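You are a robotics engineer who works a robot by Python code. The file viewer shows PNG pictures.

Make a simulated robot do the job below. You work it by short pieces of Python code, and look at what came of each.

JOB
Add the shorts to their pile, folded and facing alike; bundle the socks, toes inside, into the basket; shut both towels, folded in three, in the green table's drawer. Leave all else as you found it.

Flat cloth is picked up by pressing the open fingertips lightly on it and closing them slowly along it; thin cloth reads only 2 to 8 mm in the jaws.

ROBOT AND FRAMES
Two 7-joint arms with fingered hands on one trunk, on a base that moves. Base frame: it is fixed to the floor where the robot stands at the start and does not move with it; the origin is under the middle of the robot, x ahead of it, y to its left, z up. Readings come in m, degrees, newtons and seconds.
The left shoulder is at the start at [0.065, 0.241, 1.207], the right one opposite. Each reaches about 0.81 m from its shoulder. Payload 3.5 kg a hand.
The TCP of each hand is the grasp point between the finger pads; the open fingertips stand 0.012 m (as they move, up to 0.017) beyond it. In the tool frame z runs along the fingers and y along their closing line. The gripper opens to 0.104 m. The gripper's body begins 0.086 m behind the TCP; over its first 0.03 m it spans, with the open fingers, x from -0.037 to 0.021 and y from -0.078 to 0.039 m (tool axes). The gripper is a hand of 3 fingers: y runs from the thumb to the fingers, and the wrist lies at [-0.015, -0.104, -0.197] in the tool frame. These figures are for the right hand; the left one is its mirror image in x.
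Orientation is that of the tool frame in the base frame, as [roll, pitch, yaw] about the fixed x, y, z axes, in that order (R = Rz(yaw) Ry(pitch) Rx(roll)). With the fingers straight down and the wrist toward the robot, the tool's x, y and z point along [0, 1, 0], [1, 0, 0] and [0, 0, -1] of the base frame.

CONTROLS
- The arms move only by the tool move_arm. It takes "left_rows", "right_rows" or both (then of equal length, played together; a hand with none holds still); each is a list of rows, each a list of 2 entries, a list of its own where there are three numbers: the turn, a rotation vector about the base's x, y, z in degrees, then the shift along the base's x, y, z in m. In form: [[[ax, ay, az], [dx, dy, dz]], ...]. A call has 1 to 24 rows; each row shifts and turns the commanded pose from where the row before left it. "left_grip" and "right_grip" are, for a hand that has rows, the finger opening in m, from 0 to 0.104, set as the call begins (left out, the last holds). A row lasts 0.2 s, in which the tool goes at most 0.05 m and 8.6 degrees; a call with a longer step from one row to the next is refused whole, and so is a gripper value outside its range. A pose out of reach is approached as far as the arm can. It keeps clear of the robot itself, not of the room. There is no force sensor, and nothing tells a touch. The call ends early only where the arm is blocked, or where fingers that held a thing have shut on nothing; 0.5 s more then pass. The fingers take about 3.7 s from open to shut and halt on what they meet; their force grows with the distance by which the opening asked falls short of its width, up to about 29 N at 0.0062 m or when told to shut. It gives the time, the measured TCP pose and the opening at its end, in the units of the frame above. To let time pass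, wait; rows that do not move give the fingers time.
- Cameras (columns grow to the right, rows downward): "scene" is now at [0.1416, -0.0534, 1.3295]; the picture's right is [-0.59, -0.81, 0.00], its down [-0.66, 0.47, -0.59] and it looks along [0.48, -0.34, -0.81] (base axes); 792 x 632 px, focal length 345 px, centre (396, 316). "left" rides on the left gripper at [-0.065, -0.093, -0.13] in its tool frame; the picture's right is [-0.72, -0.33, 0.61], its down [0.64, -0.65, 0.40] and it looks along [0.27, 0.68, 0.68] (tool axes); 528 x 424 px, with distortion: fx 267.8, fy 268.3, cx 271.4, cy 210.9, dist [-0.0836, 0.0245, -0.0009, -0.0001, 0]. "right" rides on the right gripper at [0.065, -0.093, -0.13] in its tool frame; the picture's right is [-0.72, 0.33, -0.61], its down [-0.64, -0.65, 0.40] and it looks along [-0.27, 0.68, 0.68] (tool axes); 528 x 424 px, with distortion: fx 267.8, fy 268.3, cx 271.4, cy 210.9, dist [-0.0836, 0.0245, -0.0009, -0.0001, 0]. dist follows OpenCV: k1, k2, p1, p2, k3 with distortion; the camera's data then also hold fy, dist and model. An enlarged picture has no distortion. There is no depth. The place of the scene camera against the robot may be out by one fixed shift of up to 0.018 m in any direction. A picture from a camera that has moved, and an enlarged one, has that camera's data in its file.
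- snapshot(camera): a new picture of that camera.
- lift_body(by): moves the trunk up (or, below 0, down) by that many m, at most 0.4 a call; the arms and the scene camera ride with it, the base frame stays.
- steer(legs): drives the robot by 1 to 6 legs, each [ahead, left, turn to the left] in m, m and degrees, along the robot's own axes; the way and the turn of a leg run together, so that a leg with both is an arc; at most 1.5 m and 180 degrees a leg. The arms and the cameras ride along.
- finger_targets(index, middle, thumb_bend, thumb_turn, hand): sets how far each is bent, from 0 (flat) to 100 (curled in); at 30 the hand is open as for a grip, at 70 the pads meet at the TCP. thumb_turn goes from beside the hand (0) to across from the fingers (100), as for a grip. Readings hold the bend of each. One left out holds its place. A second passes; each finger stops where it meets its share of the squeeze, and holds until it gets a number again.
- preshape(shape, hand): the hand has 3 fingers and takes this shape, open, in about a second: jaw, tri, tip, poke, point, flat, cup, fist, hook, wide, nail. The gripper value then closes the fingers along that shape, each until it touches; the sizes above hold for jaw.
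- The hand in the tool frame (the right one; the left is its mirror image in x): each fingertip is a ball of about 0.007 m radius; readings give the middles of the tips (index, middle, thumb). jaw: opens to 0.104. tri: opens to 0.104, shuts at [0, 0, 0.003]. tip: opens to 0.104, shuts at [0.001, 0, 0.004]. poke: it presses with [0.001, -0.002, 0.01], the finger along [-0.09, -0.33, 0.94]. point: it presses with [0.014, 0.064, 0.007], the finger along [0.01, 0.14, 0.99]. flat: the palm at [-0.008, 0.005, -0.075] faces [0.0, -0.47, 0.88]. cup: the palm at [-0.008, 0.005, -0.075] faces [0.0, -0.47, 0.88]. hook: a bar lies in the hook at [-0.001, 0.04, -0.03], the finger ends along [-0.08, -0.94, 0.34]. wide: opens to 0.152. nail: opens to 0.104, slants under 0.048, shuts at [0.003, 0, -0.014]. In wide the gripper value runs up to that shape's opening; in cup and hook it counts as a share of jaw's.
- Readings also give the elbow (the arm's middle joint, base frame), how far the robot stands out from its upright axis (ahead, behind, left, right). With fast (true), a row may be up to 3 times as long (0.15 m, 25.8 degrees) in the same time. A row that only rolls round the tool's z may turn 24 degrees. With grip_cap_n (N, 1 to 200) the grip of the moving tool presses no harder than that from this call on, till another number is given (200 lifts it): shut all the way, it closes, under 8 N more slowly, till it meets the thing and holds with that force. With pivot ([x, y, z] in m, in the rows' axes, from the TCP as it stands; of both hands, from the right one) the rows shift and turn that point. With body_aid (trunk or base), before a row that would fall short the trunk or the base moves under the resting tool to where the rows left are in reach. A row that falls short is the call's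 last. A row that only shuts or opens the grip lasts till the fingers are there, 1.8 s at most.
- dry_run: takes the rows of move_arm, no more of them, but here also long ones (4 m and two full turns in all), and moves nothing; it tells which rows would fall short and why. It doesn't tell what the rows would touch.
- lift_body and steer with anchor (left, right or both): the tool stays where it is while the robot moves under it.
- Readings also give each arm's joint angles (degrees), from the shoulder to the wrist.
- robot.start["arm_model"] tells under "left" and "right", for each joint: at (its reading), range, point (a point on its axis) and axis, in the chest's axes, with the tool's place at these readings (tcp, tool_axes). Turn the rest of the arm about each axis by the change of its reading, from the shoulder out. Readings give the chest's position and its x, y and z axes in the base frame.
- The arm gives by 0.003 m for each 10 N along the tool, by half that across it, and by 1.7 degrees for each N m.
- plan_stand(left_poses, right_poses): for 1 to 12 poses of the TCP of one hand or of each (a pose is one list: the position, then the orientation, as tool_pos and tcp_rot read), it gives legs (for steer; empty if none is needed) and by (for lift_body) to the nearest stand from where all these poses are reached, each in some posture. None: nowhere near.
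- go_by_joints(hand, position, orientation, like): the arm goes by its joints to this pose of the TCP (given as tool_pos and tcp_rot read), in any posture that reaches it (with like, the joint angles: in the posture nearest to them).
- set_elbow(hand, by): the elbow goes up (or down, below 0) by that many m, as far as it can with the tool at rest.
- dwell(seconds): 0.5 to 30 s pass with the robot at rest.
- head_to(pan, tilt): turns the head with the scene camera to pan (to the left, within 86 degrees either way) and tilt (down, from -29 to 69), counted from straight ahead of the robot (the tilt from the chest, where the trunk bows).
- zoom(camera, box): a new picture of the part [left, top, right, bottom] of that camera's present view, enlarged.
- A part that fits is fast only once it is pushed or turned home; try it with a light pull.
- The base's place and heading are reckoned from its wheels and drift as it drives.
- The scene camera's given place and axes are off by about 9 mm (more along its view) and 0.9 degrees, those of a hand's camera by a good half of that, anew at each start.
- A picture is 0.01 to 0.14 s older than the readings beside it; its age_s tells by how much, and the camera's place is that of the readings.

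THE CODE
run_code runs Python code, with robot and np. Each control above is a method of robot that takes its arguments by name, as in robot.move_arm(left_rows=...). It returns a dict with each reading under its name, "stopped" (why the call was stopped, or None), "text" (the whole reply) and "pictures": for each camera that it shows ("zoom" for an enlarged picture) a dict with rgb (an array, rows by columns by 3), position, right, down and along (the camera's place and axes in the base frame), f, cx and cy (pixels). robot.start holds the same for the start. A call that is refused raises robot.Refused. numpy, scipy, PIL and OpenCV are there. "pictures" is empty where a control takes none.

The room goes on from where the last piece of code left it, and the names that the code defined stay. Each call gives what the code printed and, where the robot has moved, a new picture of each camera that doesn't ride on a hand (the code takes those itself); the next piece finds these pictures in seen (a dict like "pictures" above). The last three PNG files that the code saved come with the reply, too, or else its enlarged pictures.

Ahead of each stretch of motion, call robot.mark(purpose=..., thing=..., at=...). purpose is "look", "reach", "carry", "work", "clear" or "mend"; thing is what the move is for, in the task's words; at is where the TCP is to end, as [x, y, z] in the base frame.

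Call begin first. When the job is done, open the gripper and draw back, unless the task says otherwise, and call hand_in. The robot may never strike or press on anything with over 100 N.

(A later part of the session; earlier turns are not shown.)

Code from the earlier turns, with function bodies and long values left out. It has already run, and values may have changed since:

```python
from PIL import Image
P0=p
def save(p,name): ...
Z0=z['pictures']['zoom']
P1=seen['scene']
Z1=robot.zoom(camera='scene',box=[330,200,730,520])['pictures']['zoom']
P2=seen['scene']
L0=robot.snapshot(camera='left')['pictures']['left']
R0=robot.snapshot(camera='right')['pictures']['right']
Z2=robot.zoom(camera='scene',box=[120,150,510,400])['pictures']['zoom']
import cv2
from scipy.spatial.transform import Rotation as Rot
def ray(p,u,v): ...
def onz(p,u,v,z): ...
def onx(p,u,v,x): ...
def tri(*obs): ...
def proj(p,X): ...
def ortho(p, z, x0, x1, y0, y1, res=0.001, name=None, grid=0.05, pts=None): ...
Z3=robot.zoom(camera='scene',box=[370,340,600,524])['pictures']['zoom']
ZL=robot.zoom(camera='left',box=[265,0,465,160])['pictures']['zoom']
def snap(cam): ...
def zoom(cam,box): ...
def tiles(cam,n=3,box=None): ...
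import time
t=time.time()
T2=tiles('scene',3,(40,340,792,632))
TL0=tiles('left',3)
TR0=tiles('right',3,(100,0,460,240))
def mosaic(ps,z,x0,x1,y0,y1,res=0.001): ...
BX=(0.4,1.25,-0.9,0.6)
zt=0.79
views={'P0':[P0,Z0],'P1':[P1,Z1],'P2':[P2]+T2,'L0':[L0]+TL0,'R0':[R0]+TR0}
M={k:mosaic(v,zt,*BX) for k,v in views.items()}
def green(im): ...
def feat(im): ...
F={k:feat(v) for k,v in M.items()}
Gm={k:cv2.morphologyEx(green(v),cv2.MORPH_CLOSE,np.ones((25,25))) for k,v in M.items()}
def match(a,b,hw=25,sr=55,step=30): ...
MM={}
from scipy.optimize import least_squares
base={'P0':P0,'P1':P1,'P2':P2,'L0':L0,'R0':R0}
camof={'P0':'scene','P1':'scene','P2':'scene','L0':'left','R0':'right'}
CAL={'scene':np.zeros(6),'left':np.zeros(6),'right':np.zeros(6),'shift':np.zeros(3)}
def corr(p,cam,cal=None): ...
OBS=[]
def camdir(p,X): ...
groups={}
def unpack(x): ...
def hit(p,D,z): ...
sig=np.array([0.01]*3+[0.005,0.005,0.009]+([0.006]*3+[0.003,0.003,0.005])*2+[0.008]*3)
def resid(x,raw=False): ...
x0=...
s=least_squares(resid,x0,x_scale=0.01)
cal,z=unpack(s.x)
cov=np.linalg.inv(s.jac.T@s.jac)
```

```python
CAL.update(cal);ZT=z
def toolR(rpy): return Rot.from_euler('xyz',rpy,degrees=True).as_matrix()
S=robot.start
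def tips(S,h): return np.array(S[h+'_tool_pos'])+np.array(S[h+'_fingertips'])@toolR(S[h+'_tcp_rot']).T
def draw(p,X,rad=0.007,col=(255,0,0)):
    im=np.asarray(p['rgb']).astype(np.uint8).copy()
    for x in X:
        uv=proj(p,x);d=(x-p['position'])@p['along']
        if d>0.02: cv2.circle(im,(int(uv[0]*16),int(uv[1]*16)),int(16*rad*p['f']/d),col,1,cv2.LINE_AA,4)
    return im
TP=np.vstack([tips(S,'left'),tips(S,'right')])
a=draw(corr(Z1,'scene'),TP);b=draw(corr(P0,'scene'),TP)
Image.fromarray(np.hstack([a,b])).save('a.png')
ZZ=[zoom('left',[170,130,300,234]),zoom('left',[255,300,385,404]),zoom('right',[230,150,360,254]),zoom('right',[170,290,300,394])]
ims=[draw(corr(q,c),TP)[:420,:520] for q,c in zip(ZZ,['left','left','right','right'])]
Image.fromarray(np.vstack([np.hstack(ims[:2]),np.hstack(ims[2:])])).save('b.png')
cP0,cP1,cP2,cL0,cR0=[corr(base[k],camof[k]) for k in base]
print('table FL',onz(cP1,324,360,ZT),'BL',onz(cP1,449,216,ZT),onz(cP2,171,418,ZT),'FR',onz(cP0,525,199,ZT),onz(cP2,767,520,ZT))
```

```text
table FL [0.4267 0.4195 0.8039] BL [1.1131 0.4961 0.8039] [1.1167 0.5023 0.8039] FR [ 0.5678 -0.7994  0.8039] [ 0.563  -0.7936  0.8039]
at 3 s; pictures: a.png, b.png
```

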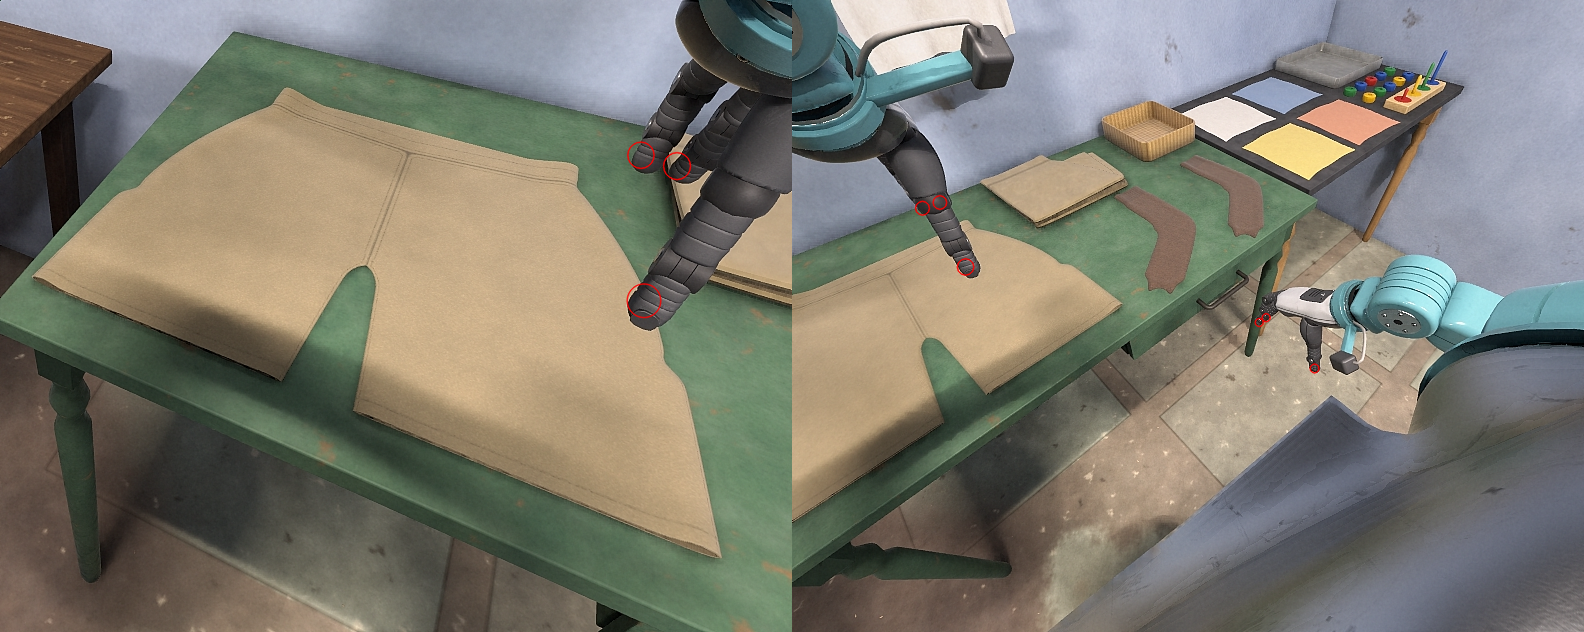

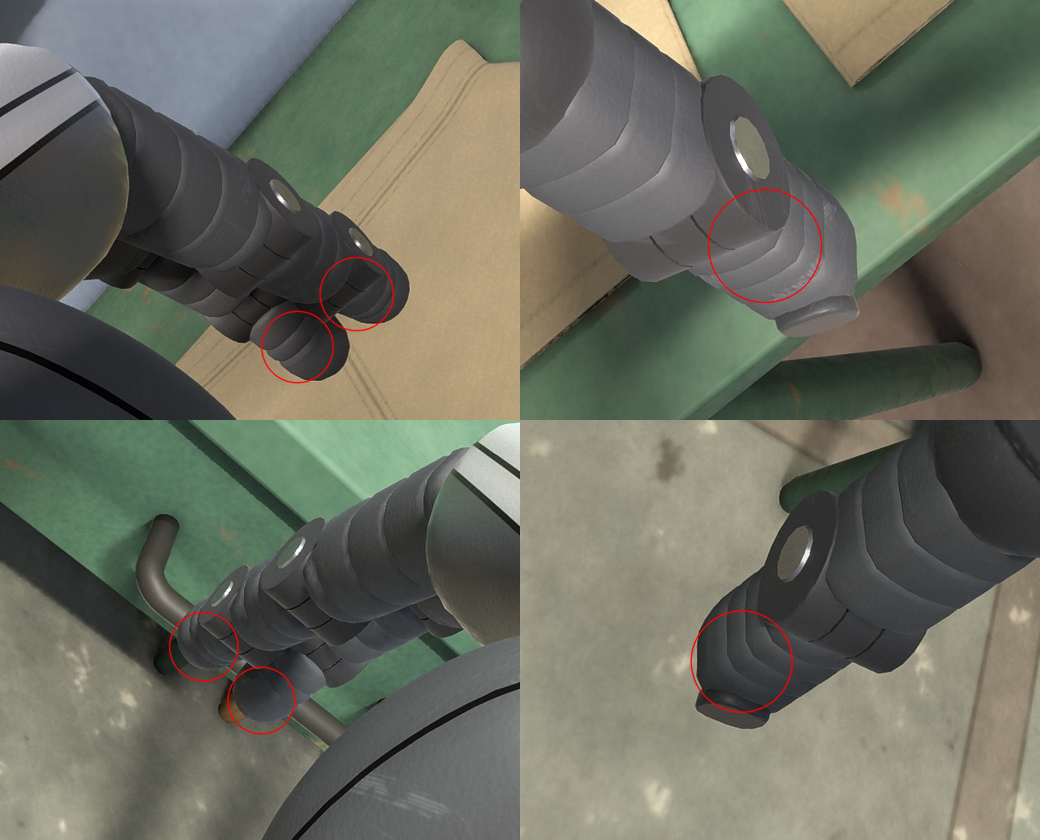

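```python
tl=tips(S,'left');tr=tips(S,'right')
FT=[(ZZ[0],'left',373,287,tl[0]),(ZZ[0],'left',312,343,tl[1]),(ZZ[1],'left',283,268,tl[2]),
    (ZZ[2],'right',207,218,tr[0]),(ZZ[2],'right',265,272,tr[1]),(ZZ[3],'right',222,248,tr[2]),
    (Z1,'scene',649,159,tl[1]),(Z1,'scene',686,168,tl[0]),(Z1,'scene',648,308,tl[2]),(P0,'scene',177,268,tl[2]),(P2,'scene',369,510,tl[2]),(P0,'scene',523,366,tr[2])]
def ftres(cal):
    o=[]
    for p,c,u,v,X in FT:
        q=corr(p,c,cal);d=(X-q['position'])@q['along'];o+=list((proj(q,X)-[u,v])*d/q['f']/0.0015)
    return np.array(o)
s=least_squares(lambda x:np.r_[resid(x),ftres(unpack(x)[0])],s.x,x_scale=0.01)
cal,z=unpack(s.x);print({k:(np.r_[np.degrees(v[:3]),v[3:]*1000] if len(v)==6 else v*1000) for k,v in cal.items()},z)
print(ftres(cal).reshape(-1,2).T*1.5)
CAL.update(cal);ZT=z
cP0,cP1,cP2,cL0,cR0=[corr(base[k],camof[k]) for k in base]
cZ1=corr(Z1,'scene');cZ0=corr(Z0,'scene')
FL=onz(cP1,324,360,ZT);BL=onz(cZ1,233,32,ZT);FR=onz(cP0,525,199,ZT)
print(FL,BL,FR,np.degrees(np.arctan2(FR[0]-FL[0],FL[1]-FR[1])),np.degrees(np.arctan2(BL[1]-FL[1],BL[0]-FL[0])))
TH=np.radians(6.45)
# table frame: a = depth from front edge, b = to the left from the FL corner (negative over the table), z as base
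TF={'o':np.array([FL[0],FL[1],0.]),'th':TH}
def Rz(t): return np.array([[np.cos(t),-np.sin(t),0],[np.sin(t),np.cos(t),0],[0,0,1.]])
def t2b(X): return np.asarray(X,float)@Rz(TF['th']).T+TF['o']
def b2t(X): return (np.asarray(X,float)-TF['o'])@Rz(TF['th'])
def tcam(p,cam):
    q=corr(p,cam);R=Rz(TF['th']);q['position']=b2t(q['position'])
    for k in('right','down','along'): q[k]=q[k]@R
    return q
def gridim(im,x1,y1,res,grid=0.05,name=None,pts=None):
    x0=x1-im.shape[0]*res;y0=y1-im.shape[1]*res;ov=im.copy()
    gxs=np.arange(np.ceil(x0/grid)*grid,x1,grid);gys=np.arange(np.ceil(y0/grid)*grid,y1,grid)
    for gx in gxs: r_=int(round((x1-gx)/res));cv2.line(ov,(0,r_),(im.shape[1],r_),(255,255,255),1)
    for gy in gys: c=int(round((y1-gy)/res));cv2.line(ov,(c,0),(c,im.shape[0]),(255,255,255),1)
    im=cv2.addWeighted(im,0.75,ov,0.25,0)
    for gx in gxs: cv2.putText(im,'%.2f'%gx,(2,int(round((x1-gx)/res))-2),cv2.FONT_HERSHEY_SIMPLEX,0.4,(255,255,0),1,cv2.LINE_AA)
    for gy in gys: cv2.putText(im,'%.2f'%gy,(int(round((y1-gy)/res))-18,11),cv2.FONT_HERSHEY_SIMPLEX,0.38,(255,255,0),1,cv2.LINE_AA)
    if pts is not None:
        for q in pts: cv2.circle(im,(int(round((y1-q[1])/res)),int(round((x1-q[0])/res))),3,(0,0,255),1)
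    if name: Image.fromarray(im).save(name)
    return im
TV={k:[tcam(p,camof[k]) for p in v] for k,v in views.items()}
TB=(-0.1,0.8,-1.3,0.1)
REF={k:mosaic(TV[k],ZT,*TB) for k in TV}
m0=REF['P0'].copy();m0[:,:600]=REF['P1'][:,:600]
gridim(m0,0.8,0.1,0.001,name='a.png');
gridim(mosaic(TV['L0'],ZT+0.035,0.3,0.8,-1.0,-0.4,0.0007),0.8,-0.4,0.0007,name='b.png');
gridim(mosaic(TV['P0'],ZT+0.035,0.3,0.8,-1.0,-0.4,0.0007),0.8,-0.4,0.0007,name='c.png');
print('robot in table frame',b2t([0,0,0]))
```

```text
{'scene': array([  1.7062,   0.4228,   0.8139,   0.0636,   0.4094, -19.4805]), 'left': array([-0.2079, -0.4081, -0.0528, -1.0981, -0.5532,  7.6801]), 'right': array([ 0.1791,  0.2104,  0.0073, -0.0255, -1.2135, -7.8638]), 'shift': array([-1.2496, -1.7839, -8.4024])} 0.7988535591211001
[[-0.2708 -0.1588 -1.2467  0.4843  0.4575  0.6052 -0.8256 -1.159   1.846   0.3134  0.3075 -0.0398]
 [ 1.7112  1.2742 -0.7973  0.6629  0.7501 -0.8127  0.4323  1.4755 -0.4345 -1.4287 -2.1912  2.3248]]
[0.4302 0.4281 0.7989] [1.121  0.5091 0.7989] [ 0.573  -0.8057  0.7989] 6.60167680448299 6.689427362930479
robot in table frame [-0.4756 -0.3771  0.    ]
at 3 s; pictures: a.png, b.png, c.png
```

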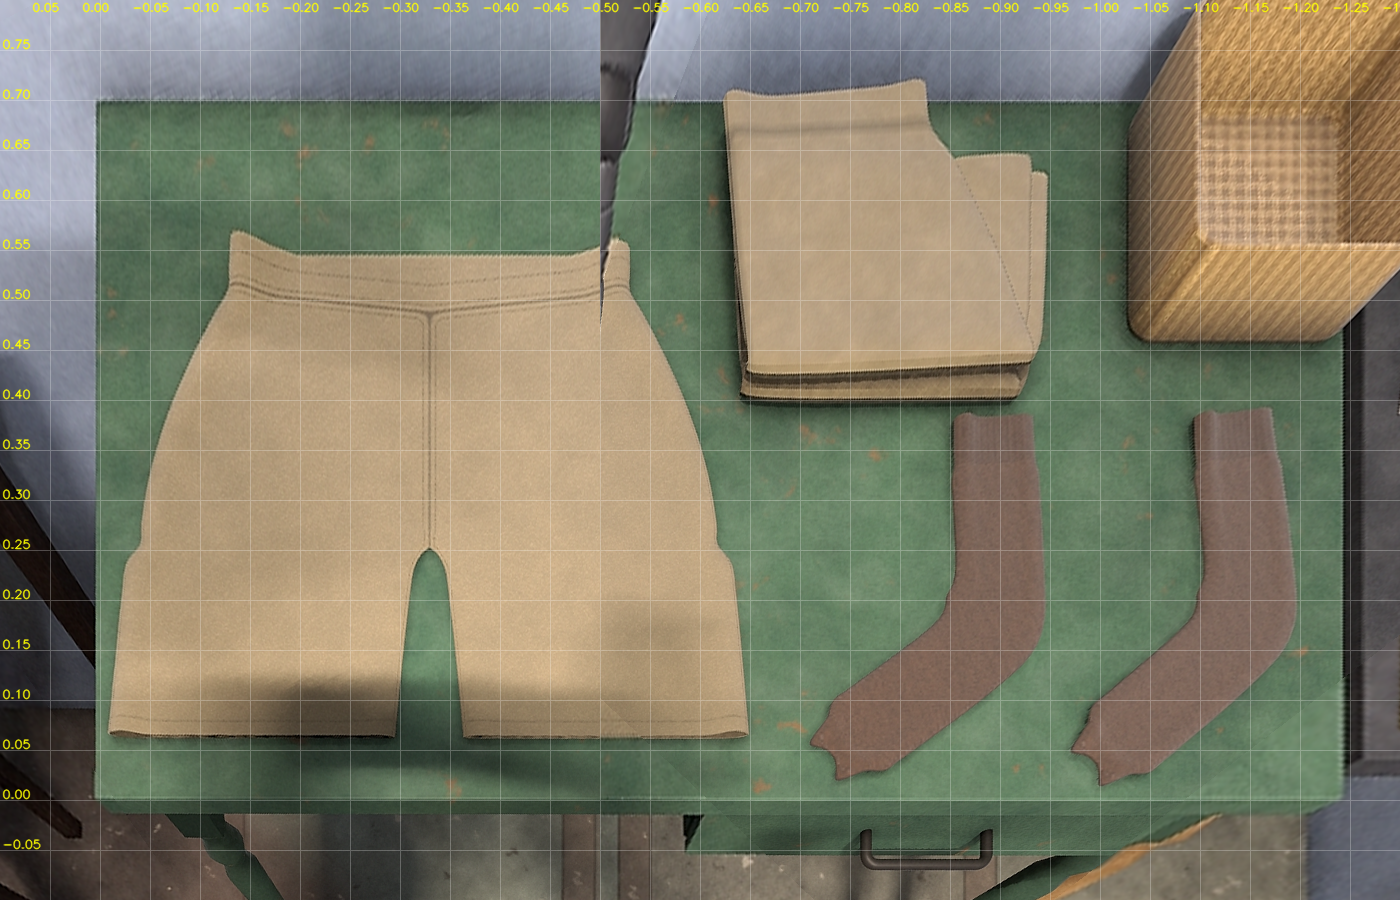

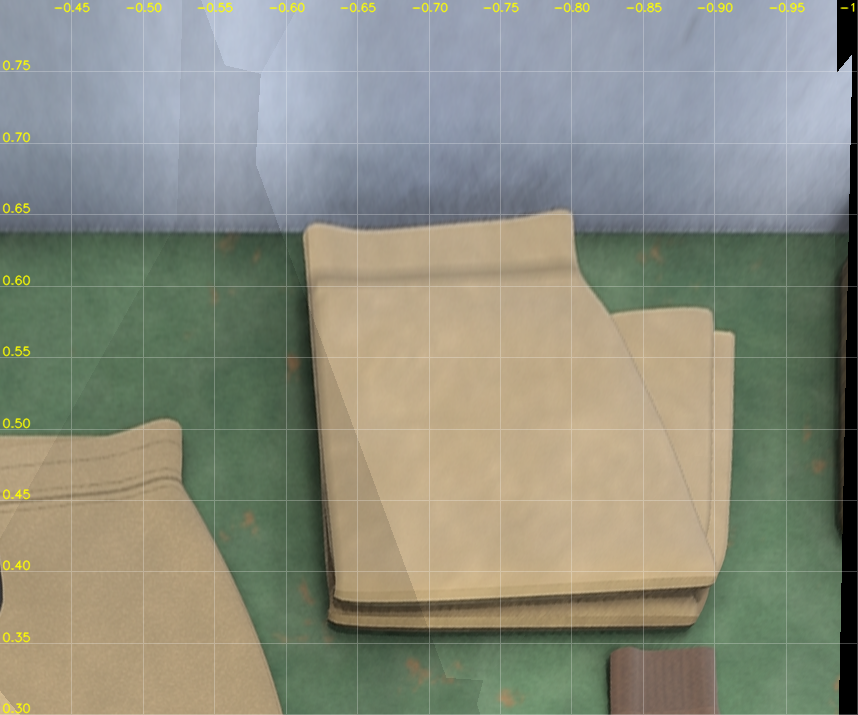

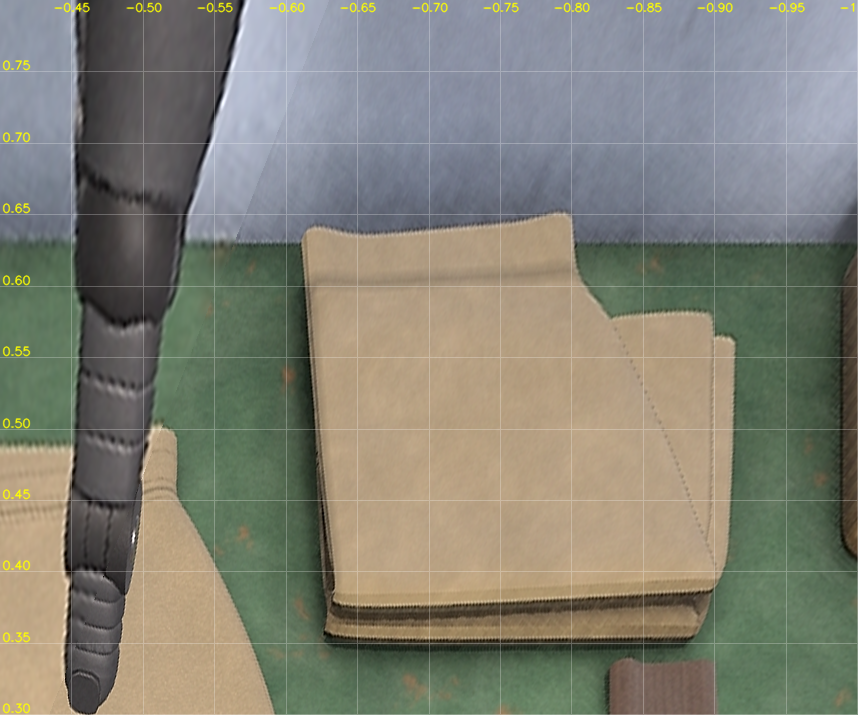

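```python
TF['th']=np.radians(6.5)
tP0,tP1,tP2,tL0,tR0=[tcam(base[k],camof[k]) for k in base]
tZ0,tZ1,tZ2,tZ3,tZL=tcam(Z0,'scene'),tcam(Z1,'scene'),tcam(Z2,'scene'),tcam(Z3,'scene'),tcam(ZL,'left')
tRa=tcam(TR0[2],'right');tRb=tcam(TR0[3],'right');tLc=tcam(TL0[4],'left')
print('pile top near-left',tri((tZ0,180,350),(tZ3,143,331),(tZL,186,331)))
print('pile top far-left',tri((tZ0,47,251),(tZL,50,272)))
print('pile top waist right',tri((tZ0,196,186),(tZL,155,144),(tRa,441,78)))
print('pile near-right',tri((tZ0,401,240),(tZ3,462,266),(tZL,402,90),(tRa,500,252)))
print('handle left root',tri((tZ0,587,547),(tRb,236,232),(tP2,573,604)))
print('white towel bottom-left',tri((tLc,241,177),(tP0,85,75)))
print('white towel bottom-right',tri((tZ2,671,372),(tP0,223,34)))
print('floor pts',onz(tP1,362,592,0.0),onz(tP1,362,592,0.15),onz(tR0,10,290,0.0))
def down(a,b,z,yaw=0): return list(t2b([a,b,z]))+[180,0,90+6.5+yaw]
for a in (0.2,0.3,0.4,0.5,0.6,0.68):
    try:
        r=robot.plan_stand(left_poses=[down(a,-0.2,0.81)],right_poses=[down(a,-0.5,0.81)]);print(a,r['text'])
    except Exception as e: print(a,e)
```

```text
pile top near-left (array([ 0.3891, -0.6374,  0.8291]), array([0.0003, 0.0021, 0.0019]))
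pile top far-left (array([ 0.6501, -0.6176,  0.8264]), array([0.0004, 0.0004]))
pile top waist right (array([ 0.6668, -0.8063,  0.8242]), array([0.0015, 0.0012, 0.0003]))
pile near-right (array([ 0.4106, -0.915 ,  0.8196]), array([0.0014, 0.0009, 0.0023, 0.0026]))
handle left root (array([ 0.0148, -0.8169,  0.715 ]), array([0.0011, 0.0003, 0.0009]))
white towel bottom-left (array([ 0.5065, -0.5219,  1.1242]), array([0.0001, 0.0001]))
white towel bottom-right (array([ 0.4846, -0.7701,  1.144 ]), array([0.0011, 0.0011]))
floor pts [-0.2151 -0.1564  0.    ] [-0.2281 -0.1772  0.15  ] [-0.2055 -0.5172  0.    ]
0.2 legs: [[0.15, 0.0, 0.0]]
by: 0.0
0.3 legs: [[0.15, 0.075, 0.0]]
by: -0.1
0.4 legs: [[0.225, 0.0, 0.0]]
by: -0.2
0.5 legs: [[0.3, 0.15, 0.0]]
by: -0.1
0.6 legs: None
by: None
0.68 legs: None
by: None
at 3 s; pictures: scene
```

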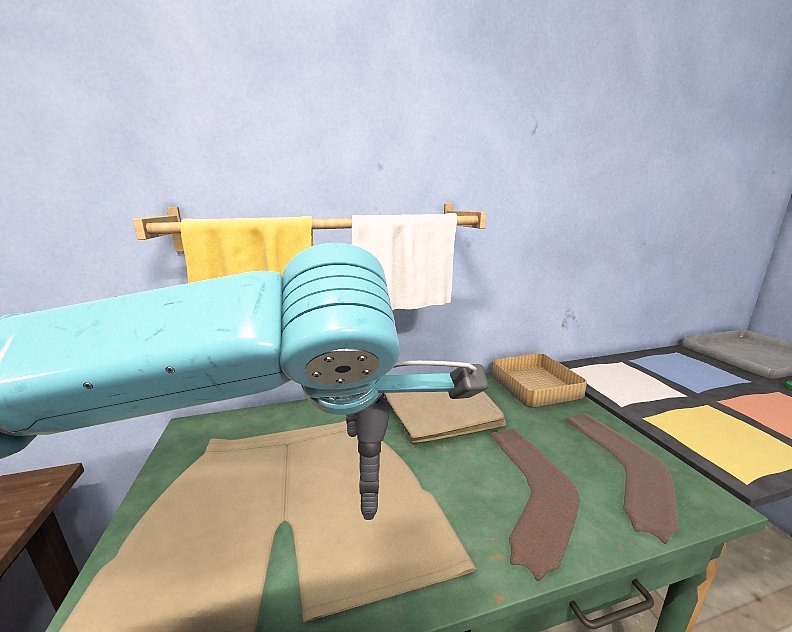

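```python
for a in (0.45,0.48,0.52,0.54,0.56,0.58):
  for bl,br in((-0.2,-0.5),(-0.65,-0.9)):
    r=robot.plan_stand(left_poses=[down(a,bl,0.81)],right_poses=[down(a,br,0.81)])
    print(a,bl,r['legs'],r['by'], b2t([r['legs'][0][0],r['legs'][0][1],0]) if r['legs'] else '')
AM=robot.start['arm_model']
def fk(h,q,full=False):
    m=AM[h];R=np.eye(3);t=np.zeros(3);pts=[];axs=[]
    for i in range(7):
        p=R@np.array(m['point'][i])+t;ax=R@np.array(m['axis'][i]);ax/=np.linalg.norm(ax);pts.append(p);axs.append(ax)
        Ri=Rot.from_rotvec(ax*np.radians(q[i]-m['at'][i])).as_matrix()
        R=Ri@R;t=Ri@(t-p)+p
    P=R@np.array(m['tcp'])+t;A=R@np.array(m['tool_axes']).T
    return (P,A,np.array(pts),np.array(axs)) if full else (P,A)
for h in('left','right'):
    P,A,pts,axs=fk(h,S[h+'_joint angles'],True);C=np.array(S['chest axes']).T
    print(C@P+S['chest position'],(C@A).round(2),C@pts[3]+S['chest position'])
print(robot.dry_run(right_rows=[[[0,0,0],[0.2,0,0.1]],[[0,0,0],[0.2,0,-0.1]],[[0,0,0],[0.05,0,0]],[[0,0,0],[0.05,0,0]],[[0,0,0],[0.05,0,0]]]))
```

```text
0.45 -0.2 [[0.3, 0.075, 0.0]] -0.1 [-0.1694 -0.3361  0.    ]
0.45 -0.65 [[0.375, -0.3, 0.0]] -0.1 [-0.1373 -0.7172  0.    ]
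0.48 -0.2 [[0.3, 0.15, 0.0]] -0.1 [-0.1609 -0.2616  0.    ]
0.48 -0.65 [[0.375, -0.3, 0.0]] -0.1 [-0.1373 -0.7172  0.    ]
0.52 -0.2 [[0.375, 0.075, 0.0]] 0.0 [-0.0949 -0.3446  0.    ]
0.52 -0.65 [[0.375, -0.3, 0.0]] -0.1 [-0.1373 -0.7172  0.    ]
0.54 -0.2 [[0.375, 0.075, 0.0]] 0.0 [-0.0949 -0.3446  0.    ]
0.54 -0.65 [[0.375, -0.3, 0.0]] -0.1 [-0.1373 -0.7172  0.    ]
0.56 -0.2 None None 
0.56 -0.65 [[0.375, -0.3, 0.0]] -0.1 [-0.1373 -0.7172  0.    ]
0.58 -0.2 None None 
0.58 -0.65 None None 
[ 0.4725 -0.0257  1.131 ] [[-0.  1. -0.]
 [ 1.  0.  0.]
 [ 0. -0. -1.]] [0.3587 0.264  1.2762]
[ 0.285  -0.3675  0.8607] [[-0.  1. -0.]
 [ 1.  0. -0.]
 [-0. -0. -1.]] [-0.09   -0.4536  1.0571]
{'stopped': None, 'text': 'right hand would fall short: row 3, 4, 5 (row 3: the arm is stretched; short by 0.021 m and 0.0 degrees; the last pose is in reach with the trunk moved by -0.3 m; with body_aid the robot looks for a place from which the rows are in reach)\nright fingertips at the last pose, as now bent (base frame): [[0.893, -0.361, 0.858], [0.894, -0.378, 0.857], [0.776, -0.367, 0.859]]', 'right hand would fall short': 'row 3, 4, 5 (row 3: the arm is stretched; short by 0.021 m and 0.0 degrees; the last pose is in reach with the trunk moved by -0.3 m; with body_aid the robot looks for a place from which the rows are in reach)', 'right fingertips at the last pose, as now bent (base frame)': [[0.893, -0.361, 0.858], [0.894, -0.378, 0.857], [0.776, -0.367, 0.859]], 'pictures': {}}
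at 3 s; pictures: scene
```

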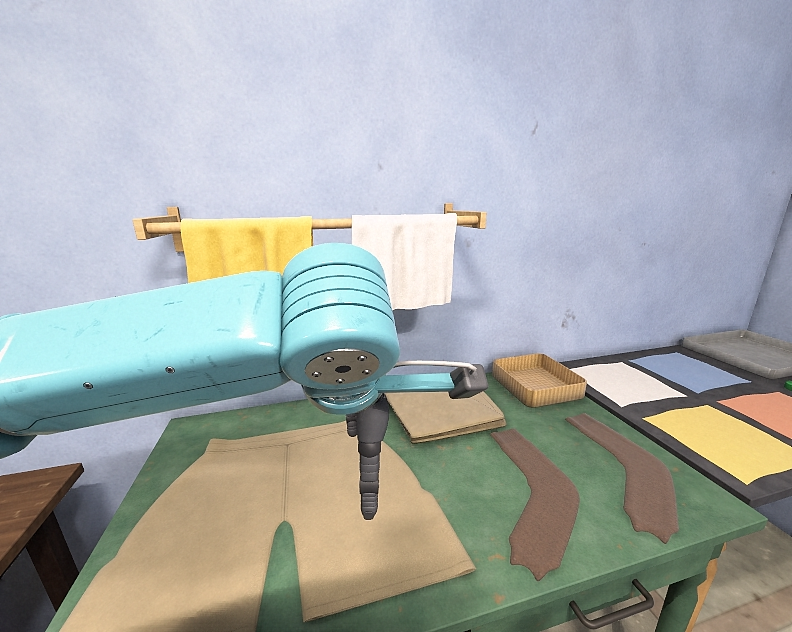

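```python
import re
p0=np.array(S['right_tool_pos'])
for x in np.arange(0.68,0.98,0.02):
    r=robot.dry_run(right_rows=[[[0,0,0],list(np.array([x,-0.24,0.81])-p0)]])
    m=re.search(r'trunk moved by ([-\d.]+)',r['text'])
    print(round(x,2),m.group(1) if m else r['text'][:230].replace('\n',' '))
```

```text
0.68 every row is in reach right fingertips at the last pose, as now bent (base frame): [[0.738, -0.234, 0.807], [0.739, -0.251, 0.806], [0.621, -0.24, 0.808]]
0.7 every row is in reach right fingertips at the last pose, as now bent (base frame): [[0.758, -0.234, 0.807], [0.759, -0.251, 0.806], [0.641, -0.24, 0.808]]
0.72 -0.1
0.74 -0.15
0.76 -0.15
0.78 -0.2
0.8 -0.25
0.82 -0.3
0.84 -0.25
0.86 -0.3
0.88 -0.3
0.9 -0.3
0.92 -0.3
0.94 -0.15
0.96 -0.15
at 3 s; pictures: scene
```

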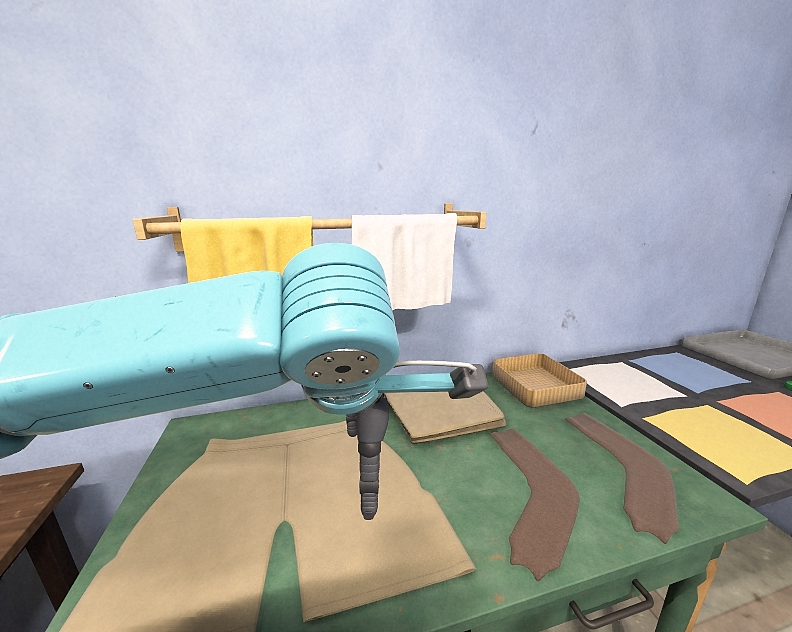

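```python
print('wall spot',tri((tP2,568,319),(tP0,378,50)))
print('wall spot2',tri((tLc,376,152),(tP0,185,101)))
for A in (0.72,0.75,0.78):
    print(A,'L plate top',onx(tZ2,107,179,A),'L plate bot',onx(tZ2,121,268,A),'R plate top',onx(tZ2,668,171,A))
for A in (0.5,0.55,0.6,0.65):
    print(A,'rail L end',onx(tZ2,55,222,A),'R end',onx(tZ2,727,205,A),'white BR',onx(tZ2,671,372,A),onx(tP0,223,34,A),'white BL',onx(tLc,241,177,A),'white TL',onx(tZ2,471,195,A))
print('floor/wall',onz(tP0,573,240,0),onz(tR0,391,330,0),onz(tR0,110,110,0))
ZA=zoom('scene',[120,190,220,270]);ZB=zoom('scene',[420,185,520,265])
save(ZA,'a.png');save(ZB,'b.png');save(zoom('left',[0,0,260,209]),'c.png')
```

```text
wall spot (array([ 0.7056, -1.3515,  0.9704]), array([0.0001, 0.0001]))
wall spot2 (array([-0.0494, -0.5165,  1.2377]), array([0.0021, 0.0021]))
0.72 L plate top [ 0.72   -0.1068  1.3868] L plate bot [ 0.72   -0.1021  1.2772] R plate top [ 0.72   -0.8595  1.3877]
0.75 L plate top [ 0.75   -0.0979  1.3866] L plate bot [ 0.75   -0.093   1.2738] R plate top [ 0.75   -0.8725  1.3875]
0.78 L plate top [ 0.78   -0.089   1.3864] L plate bot [ 0.78   -0.084   1.2704] R plate top [ 0.78   -0.8855  1.3874]
0.5 rail L end [ 0.5    -0.1193  1.3487] R end [ 0.5    -0.8439  1.348 ] white BR [ 0.5    -0.778   1.1398] [ 0.5    -0.7751  1.1399] white BL [ 0.5    -0.5217  1.1255] white TL [ 0.5    -0.5283  1.366 ]
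0.55 rail L end [ 0.55   -0.1012  1.346 ] R end [ 0.55   -0.8705  1.3453] white BR [ 0.55   -0.8006  1.1242] [ 0.55   -0.7948  1.1283] white BL [ 0.55   -0.5228  1.1146] white TL [ 0.55   -0.5355  1.3644]
0.6 rail L end [ 0.6    -0.0831  1.3432] R end [ 0.6    -0.8972  1.3425] white BR [ 0.6    -0.8232  1.1086] [ 0.6    -0.8145  1.1168] white BL [ 0.6    -0.524   1.1038] white TL [ 0.6    -0.5427  1.3627]
0.65 rail L end [ 0.65   -0.0651  1.3405] R end [ 0.65   -0.9239  1.3397] white BR [ 0.65   -0.8458  1.093 ] [ 0.65   -0.8343  1.1052] white BL [ 0.65   -0.5251  1.0929] white TL [ 0.65   -0.5499  1.3611]
floor/wall [ 0.0979 -2.2877  0.    ] [ 0.4253 -2.3365  0.    ] [ 0.538  -0.3147  0.    ]
at 3 s; pictures: a.png, b.png, c.png
```

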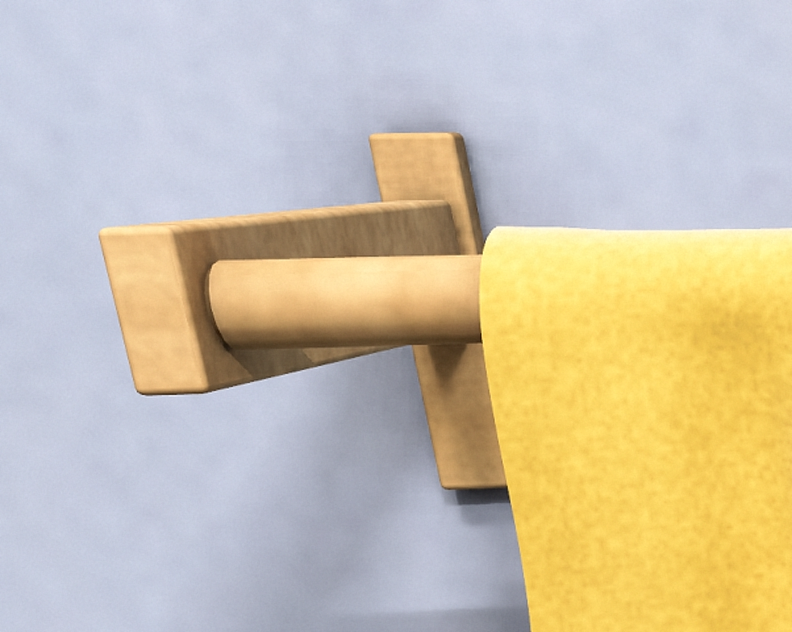

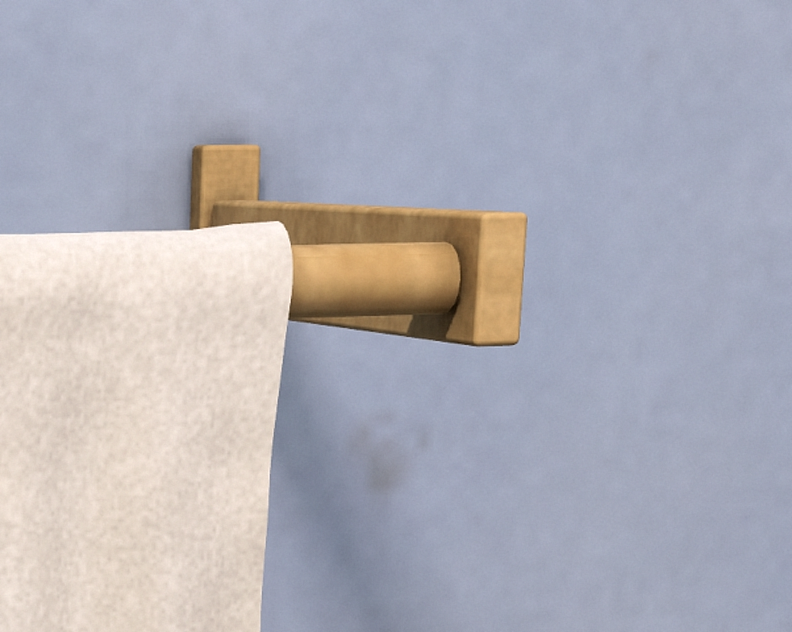

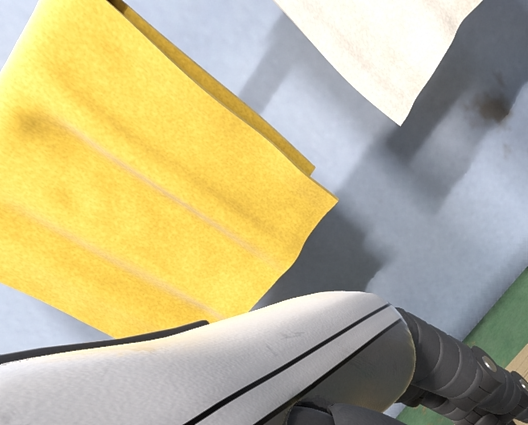

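```python
ST=dict(S)
def upd(r):
    for k,v in r.items():
        if k not in('pictures','text'): ST[k]=v
    return r
def Rt(psi=0,fwd=0,right=0):
    "tool axes in table frame: psi = direction thumb->fingers (deg from +a to +b); fwd: fingers tilt to +a; right: wrist tilts to -b"
    R0=np.array([[0,1,0],[1,0,0],[0,0,-1.]]).T
    return Rot.from_rotvec([np.radians(right),0,0]).as_matrix()@Rot.from_rotvec([0,-np.radians(fwd),0]).as_matrix()@Rz(np.radians(psi))@R0
def Rl(psi=0,pitch=0,roll=0):
    "yaw psi, then tilt about the hand's own axes: pitch = fingers tilt toward tool +y, roll about the closing line (fingers toward tool +x)"
    return Rz(np.radians(psi))@Rt(0,pitch,roll)
CH0=(np.array(S['chest position']),np.array(S['chest axes']).T)
def chest_local():
    x,y,hd=ST['robot x, y, heading'];R=Rz(np.radians(hd))
    return R.T@(np.array(ST['chest position'])-[x,y,0]),R.T@np.array(ST['chest axes']).T
def to_chest(stand,P,R,ch=None):
    cp,cR=ch or chest_local();Rs=Rz(np.radians(stand[2]))
    Pl=Rs.T@(np.asarray(P,float)-[stand[0],stand[1],0]);return cR.T@(Pl-cp),cR.T@Rs.T@R
def ik(h,P,R,q0,w=0.02,qp=None):
    lo,hi=np.array(AM[h]['range']).T;q=np.clip(np.array(q0,float),lo+1,hi-1);mid=(lo+hi)/2
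    qp=mid if qp is None else np.array(qp)
    for it in range(60):
        p,A,pts,axs=fk(h,q,True)
        e=np.r_[P-p,0.2*Rot.from_matrix(R@A.T).as_rotvec()]
        J=np.vstack([np.cross(axs,p-pts).T,0.2*axs.T])
        Ji=J.T@np.linalg.inv(J@J.T+1e-4*np.eye(6))
        dq=np.degrees(Ji@e)+(np.eye(7)-Ji@J)@((qp-q)*w)*(it<45)
        dq*=min(1,15/max(1e-9,np.abs(dq).max()));q=np.clip(q+dq,lo+1,hi-1)
    p,A=fk(h,q);return q,np.linalg.norm(P-p),np.degrees(np.linalg.norm(Rot.from_matrix(R@A.T).as_rotvec()))
QN={'left':[20,35,-20,90,0,-30,0],'right':[20,35,20,90,0,-30,0]}
def reach(h,stand,P,R,q0=None,ch=None):
    Pc,Rc=to_chest(stand,P,R,ch);q,ep,er=ik(h,Pc,Rc,ST[h+'_joint angles'] if q0 is None else q0)
    _,_,pts,_=fk(h,q,True)
    return q,ep,er,pts
def show(h,stand,P,R,q0=None,ch=None):
    q,ep,er,pts=reach(h,stand,P,R,q0,ch);print(' ',h,np.round(P,2),'q',q.round(0),'err %.3f %.1f'%(ep,er),'elb',pts[3].round(2),'wr',pts[5].round(2),'ext %.3f'%np.linalg.norm(pts[5]-pts[1]));return q
for st0,st1 in [((-0.27,-0.20,20),(-0.27,-0.62,20)),((-0.27,-0.25,30),(-0.27,-0.65,30)),((-0.25,-0.15,10),(-0.25,-0.58,10))]:
    print(st0)
    ql=show('left',st0,[0.12,-0.045,0.815],Rt(-90))
    qr=show('right',st0,[0.46,-0.135,0.815],Rt(55))
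    ql=show('left',st1,[0.12,-0.59,0.83],Rt(-90,0,50),ql)
    qr=show('right',st1,[0.46,-0.51,0.83],Rt(55,0,30),qr)
```

```text
(-0.27, -0.2, 20)
  left [ 0.12 -0.04  0.82] q [ 55.  20. -66.  84.  82. -72. -60.] err 0.000 0.0 elb [ 0.27  0.32 -0.16] wr [ 0.44  0.1  -0.14] ext 0.468
  right [ 0.46 -0.14  0.82] q [ 76.   2. -26.   3.  56. -44. -52.] err 0.015 0.9 elb [ 0.32 -0.24 -0.05] wr [ 0.59 -0.26 -0.12] ext 0.581
  left [ 0.12 -0.59  0.83] q [  60.  -22.  -80.   51.   40. -100.  -35.] err 0.058 5.7 elb [ 0.26  0.1  -0.13] wr [ 0.37 -0.15 -0.15] ext 0.547
  right [ 0.46 -0.51  0.83] q [ 71.   4.  -0.   3.  77. -46. -80.] err 0.029 0.8 elb [ 0.31 -0.26 -0.07] wr [ 0.57 -0.28 -0.18] ext 0.581
(-0.27, -0.25, 30)
  left [ 0.12 -0.04  0.82] q [ 57.   8. -61.  68.  81. -81. -74.] err 0.000 0.0 elb [ 0.28  0.26 -0.15] wr [ 0.48  0.06 -0.14] ext 0.512
  right [ 0.46 -0.14  0.82] q [ 63.  13. -18.  30.  43. -53. -35.] err 0.000 0.0 elb [ 0.3  -0.3  -0.11] wr [ 0.57 -0.33 -0.13] ext 0.575
  left [ 0.12 -0.59  0.83] q [ 60. -22. -83.  47.  41. -98. -41.] err 0.120 11.5 elb [ 0.26  0.1  -0.13] wr [ 0.38 -0.15 -0.17] ext 0.555
  right [ 0.46 -0.51  0.83] q [ 60.  11.  14.  22.  63. -51. -69.] err 0.000 0.0 elb [ 0.29 -0.31 -0.12] wr [ 0.55 -0.38 -0.19] ext 0.580
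(-0.25, -0.15, 10)
  left [ 0.12 -0.04  0.82] q [ 56.  32. -74. 101.  79. -60. -43.] err 0.000 0.0 elb [ 0.25  0.38 -0.15] wr [ 0.39  0.14 -0.15] ext 0.413
  right [ 0.46 -0.14  0.82] q [ 75.  -4. -33.   6.  61. -46. -54.] err 0.022 1.3 elb [ 0.32 -0.21 -0.05] wr [ 0.59 -0.19 -0.13] ext 0.582
  left [ 0.12 -0.59  0.83] q [  57.  -21.  -77.   62.   38. -106.  -25.] err 0.000 0.0 elb [ 0.25  0.11 -0.14] wr [ 0.33 -0.16 -0.13] ext 0.528
  right [ 0.46 -0.51  0.83] q [ 70.  -3. -11.   6.  82. -47. -78.] err 0.040 1.2 elb [ 0.31 -0.22 -0.08] wr [ 0.57 -0.21 -0.18] ext 0.582
at 3 s; pictures: none, as the robot has not moved
```

```python
from scipy.interpolate import PchipInterpolator
from scipy.spatial.transform import Slerp
def pose(h):  # measured pose, table frame
    return b2t(ST[h+'_tool_pos']),Rz(TF['th']).T@toolR(ST[h+'_tcp_rot'])
def stand():
    x,y,hd=ST['robot x, y, heading'];p=b2t([x,y,0]);return np.array([p[0],p[1],hd-np.degrees(TF['th'])])
CMD={}
def cur(h): return CMD[h] if h in CMD else pose(h)
def plan(paths,v=0.04,w=7.5,n=None,ease=True,lin=False):
    "paths: {hand:[(P,R),...]} in table frame (same count); returns {hand:[(P,R)...]} sampled incl. start"
    W={h:[cur(h)]+[(np.array(p,float),r) for p,r in pts] for h,pts in paths.items()}
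    for h in W:
        for i in range(1,len(W[h])):
            if W[h][i][1] is None: W[h][i]=(W[h][i][0],W[h][i-1][1])
    m=len(next(iter(W.values())));d=np.zeros(m-1)
    for h,pts in W.items():
        for i in range(m-1):
            d[i]=max(d[i],np.linalg.norm(pts[i+1][0]-pts[i][0])/v,np.degrees(Rot.from_matrix(pts[i+1][1]@pts[i][1].T).magnitude())/w,1e-3)
    s=np.r_[0,np.cumsum(d)];N=n or max(1,int(np.ceil(s[-1]+(1.2 if ease else 0))))
    while True:
        k=np.ones(N)
        if ease and N>=3: k[0]=k[-1]=0.5
        if ease and N>=8: k[0]=k[-1]=0.4;k[1]=k[-2]=0.8
        u=np.r_[0,np.cumsum(k)];u=np.clip(u/u[-1]*s[-1],0,s[-1]);out={};ok=True
        for h,pts in W.items():
            PP=np.array([p for p,_ in pts])
            Pp=np.stack([np.interp(u,s,PP[:,j]) for j in range(3)],1) if (lin or m==2) else PchipInterpolator(s,PP)(u)
            Rr=Slerp(s,Rot.from_matrix([r for _,r in pts]))(u).as_matrix();out[h]=list(zip(Pp,Rr))
            if np.linalg.norm(np.diff(Pp,axis=0),axis=1).max()>0.049 or max(np.degrees(Rot.from_matrix(Rr[i+1]@Rr[i].T).magnitude()) for i in range(N))>8.5: ok=False
        if ok: return out
        N+=1
def rows_of(seq):
    B=Rz(TF['th'])
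    return [[(B@Rot.from_matrix(seq[i+1][1]@seq[i][1].T).as_rotvec(degrees=True)).round(4).tolist(),(B@(seq[i+1][0]-seq[i][0])).round(5).tolist()] for i in range(len(seq)-1)]
def dry(paths,**kw):
    pl=plan(paths,**kw);N=len(next(iter(pl.values())))-1
    idx=np.unique(np.linspace(0,N,min(N,24)+1).round().astype(int))
    r=robot.dry_run(**{h+'_rows':rows_of([q[i] for i in idx]) for h,q in pl.items()})
    print('dry',N,'rows:',' | '.join(l for l in r['text'].split('\n') if 'fingertips' not in l));return 'short' not in r['text']
def rep(hs=('left','right')):
    for h in hs:
        P,R=pose(h);s_='%s t=%.1f P %s w %.4f bend %s q %s'%(h,ST['time'],P.round(4),ST[h+'_grip_width'],ST[h+'_bend'],np.round(ST[h+'_joint angles']).astype(int))
        if h in CMD: s_+=' err %s %.1f'%(((P-CMD[h][0])*1000).round(1),np.degrees(Rot.from_matrix(R@CMD[h][1].T).magnitude()))
        print(s_)
def run(pl,grip=None,quiet=False,**kw):
    N=len(next(iter(pl.values())))-1;nc=int(np.ceil(N/24));cuts=np.linspace(0,N,nc+1).round().astype(int)
    for i in range(nc):
        a,b=cuts[i],cuts[i+1];args={h+'_rows':rows_of(q[a:b+1]) for h,q in pl.items()}
        if grip and i==0: args.update({h+'_grip':float(g) for h,g in grip.items()})
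        r=upd(robot.move_arm(**args,**kw))
        for h,q in pl.items(): CMD[h]=q[b]
        if r['stopped'] or 'short' in r['text']:
            print('STOP',r['stopped'],[l for l in r['text'].split('\n') if 'short' in l]);rep(list(pl))
            for h in pl: CMD.pop(h,None)
            raise RuntimeError('stopped')
    if not quiet: rep(list(pl))
    return r
def go(paths,grip=None,v=0.04,w=7.5,n=None,ease=True,lin=False,quiet=False,**kw): return run(plan(paths,v,w,n,ease,lin),grip,quiet,**kw)
def mark(purpose,thing,at): robot.mark(purpose=purpose,thing=thing,at=[round(float(c),3) for c in t2b(at)])
def rob(x,y,z):
    s_=stand();return np.array([s_[0],s_[1],0])+Rz(np.radians(s_[2]))@np.array([x,y,z])
hd=stand()[2];print(stand())
paths={'left':[(rob(0.32,0.20,1.02),Rt(-110+hd))],'right':[(rob(0.50,-0.27,1.02),Rt(30+hd))]}
if dry(paths):
    mark('reach','shorts',paths['left'][0][0])
    r=go(paths,grip={'left':0.06,'right':0.06})
    print(r['text'])
    L1=snap('left');R1=snap('right');save(L1,'a.png');save(R1,'b.png')
```

```text
[-0.4782 -0.3781 -6.6   ]
dry 16 rows: every row is in reach
left t=7.0 P [-0.1379 -0.2164  1.0206] w 0.0605 bend [47.0, 47.0, 46.0, 100.0] q [ 81  68 -69 128 118 -75 -54] err [-0.6 -0.2  0.6] 0.4
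right t=7.0 P [-0.0134 -0.7027  1.0203] w 0.0588 bend [47.0, 47.0, 48.0, 100.0] q [ 49  53 -24 114  66 -85   9] err [-0.8  1.1  0.3] 0.3
time: 7.0
left_tool_pos: [0.3177, 0.1975, 1.0206]
left_tcp_rot: [179.8, 0.1, -20.4]
left_grip_width: 0.0605
left_shape: jaw
left_bend: [47.0, 47.0, 46.0, 100.0]
left_fingertips: [[-0.0061, 0.0379, 0.0041], [0.0103, 0.0373, 0.0035], [-0.0005, -0.0376, 0.0033]]
left_joint angles: [80.7, 68.0, -69.1, 127.5, 118.2, -75.3, -53.8]
left_elbow: [0.2, 0.51, 1.179]
right_tool_pos: [0.4965, -0.2716, 1.0203]
right_tcp_rot: [-179.7, 0.0, 119.8]
right_grip_width: 0.0588
right_shape: jaw
right_bend: [47.0, 47.0, 48.0, 100.0]
right_fingertips: [[0.0059, 0.0359, 0.0043], [-0.0106, 0.037, 0.0042], [0.0005, -0.039, 0.0033]]
right_joint angles: [48.8, 52.7, -24.3, 114.5, 65.7, -84.9, 9.2]
right_elbow: [0.212, -0.473, 1.082]
left joints allow a turn about the tool's z of: [160.0, -40.0]
right joints allow a turn about the tool's z of: [170.0, -180.0]
trunk travel left (down, up): [-0.304, 0.45]
robot x, y, heading: [-0.0021, -0.0017, -0.1]
stands out: [0.57, 0.24, 0.58, 0.55]
chest position: [0.0447, 0.0, 1.2103]
chest axes: [[0.9923, 0.0, -0.124], [0.0, 1.0, 0.0], [0.124, 0.0, 0.9923]]
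head pan, tilt: [-8.0, 19.9]
at 7 s; pictures: scene, a.png, b.png
```

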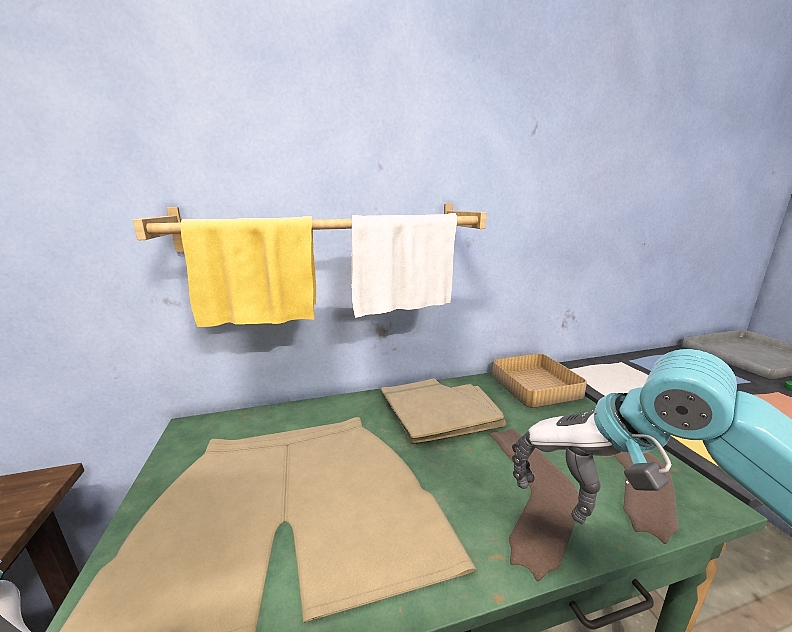

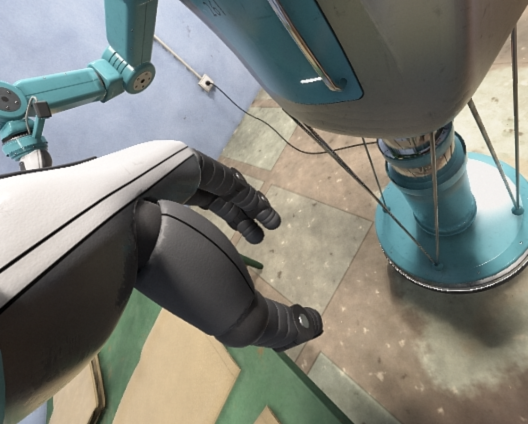

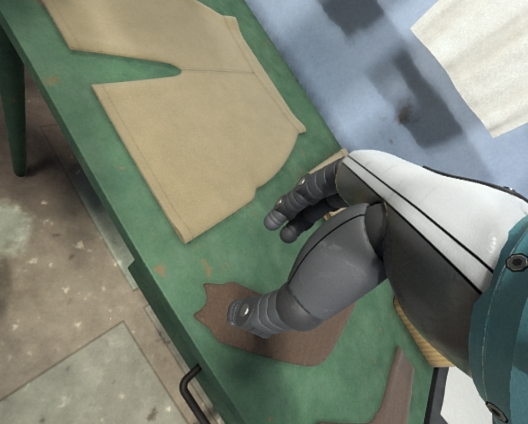

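```python
cL1=corr(L1,'left')
for z_ in (0.1,0.15,0.2,0.25,0.3):
    pts=[onz(cL1,u,v,z_) for u,v in [(376,225),(392,262),(430,281),(470,283),(510,268),(480,155),(390,185)]]
    print(z_,[round(float(np.hypot(p[0],p[1])),3) for p in pts], 'rod feet',onz(cL1,386,211,z_),onz(cL1,437,266,z_),onz(cL1,518,210,z_))
def ony(p,u,v,y):
    o,d=ray(p,u,v);return o+d*(y-o[1])/d[1]
print('front rod on y=0',[ony(cL1,u,v,0).round(3) for u,v in [(386,211),(340,162),(303,125)]])
print('torso outline on y=0',[ony(cL1,u,v,0).round(3) for u,v in [(180,0),(230,55),(262,90),(290,115),(320,130),(370,138)]])
print('torso outline on y=0.03',[ony(cL1,u,v,0.03).round(3) for u,v in [(180,0),(230,55),(262,90),(290,115),(320,130),(370,138)]])
print('left rod top', [ony(cL1,434,135,y).round(3) for y in (0.06,0.09,0.12)])
save(zoom('left',[230,0,528,300]),'a.png')
PA=snap('scene');TA=tiles('scene',3,(40,180,792,632))
```

```text
0.1 [0.279, 0.238, 0.199, 0.191, 0.203, 0.314, 0.316] rod feet [ 0.0387 -0.2542  0.1   ] [0.1389 0.0256 0.1   ] [-0.1489  0.1343  0.1   ]
0.15 [0.259, 0.232, 0.206, 0.202, 0.21, 0.283, 0.283] rod feet [ 0.0507 -0.2277  0.15  ] [0.1462 0.0387 0.15  ] [-0.1279  0.1423  0.15  ]
0.2 [0.24, 0.229, 0.214, 0.213, 0.218, 0.252, 0.252] rod feet [ 0.0628 -0.2011  0.2   ] [0.1534 0.0519 0.2   ] [-0.1069  0.1502  0.2   ]
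0.25 [0.223, 0.227, 0.222, 0.224, 0.226, 0.222, 0.221] rod feet [ 0.0748 -0.1746  0.25  ] [0.1607 0.0651 0.25  ] [-0.0859  0.1582  0.25  ]
0.3 [0.209, 0.227, 0.231, 0.235, 0.235, 0.194, 0.191] rod feet [ 0.0868 -0.148   0.3   ] [0.1679 0.0782 0.3   ] [-0.0649  0.1662  0.3   ]
front rod on y=0 [array([0.154, 0.   , 0.579]), array([0.165, 0.   , 0.805]), array([0.172, 0.   , 0.914])]
torso outline on y=0 [array([0.18 , 0.   , 1.118]), array([0.181, 0.   , 1.052]), array([0.181, 0.   , 0.997]), array([0.176, 0.   , 0.942]), array([0.157, 0.   , 0.882]), array([0.093, 0.   , 0.774])]
torso outline on y=0.03 [array([0.191, 0.03 , 1.121]), array([0.192, 0.03 , 1.061]), array([0.192, 0.03 , 1.011]), array([0.188, 0.03 , 0.962]), array([0.17 , 0.03 , 0.909]), array([0.112, 0.03 , 0.811])]
left rod top [array([0.016, 0.06 , 0.699]), array([0.05 , 0.09 , 0.755]), array([0.084, 0.12 , 0.81 ])]
at 7 s; pictures: a.png
```

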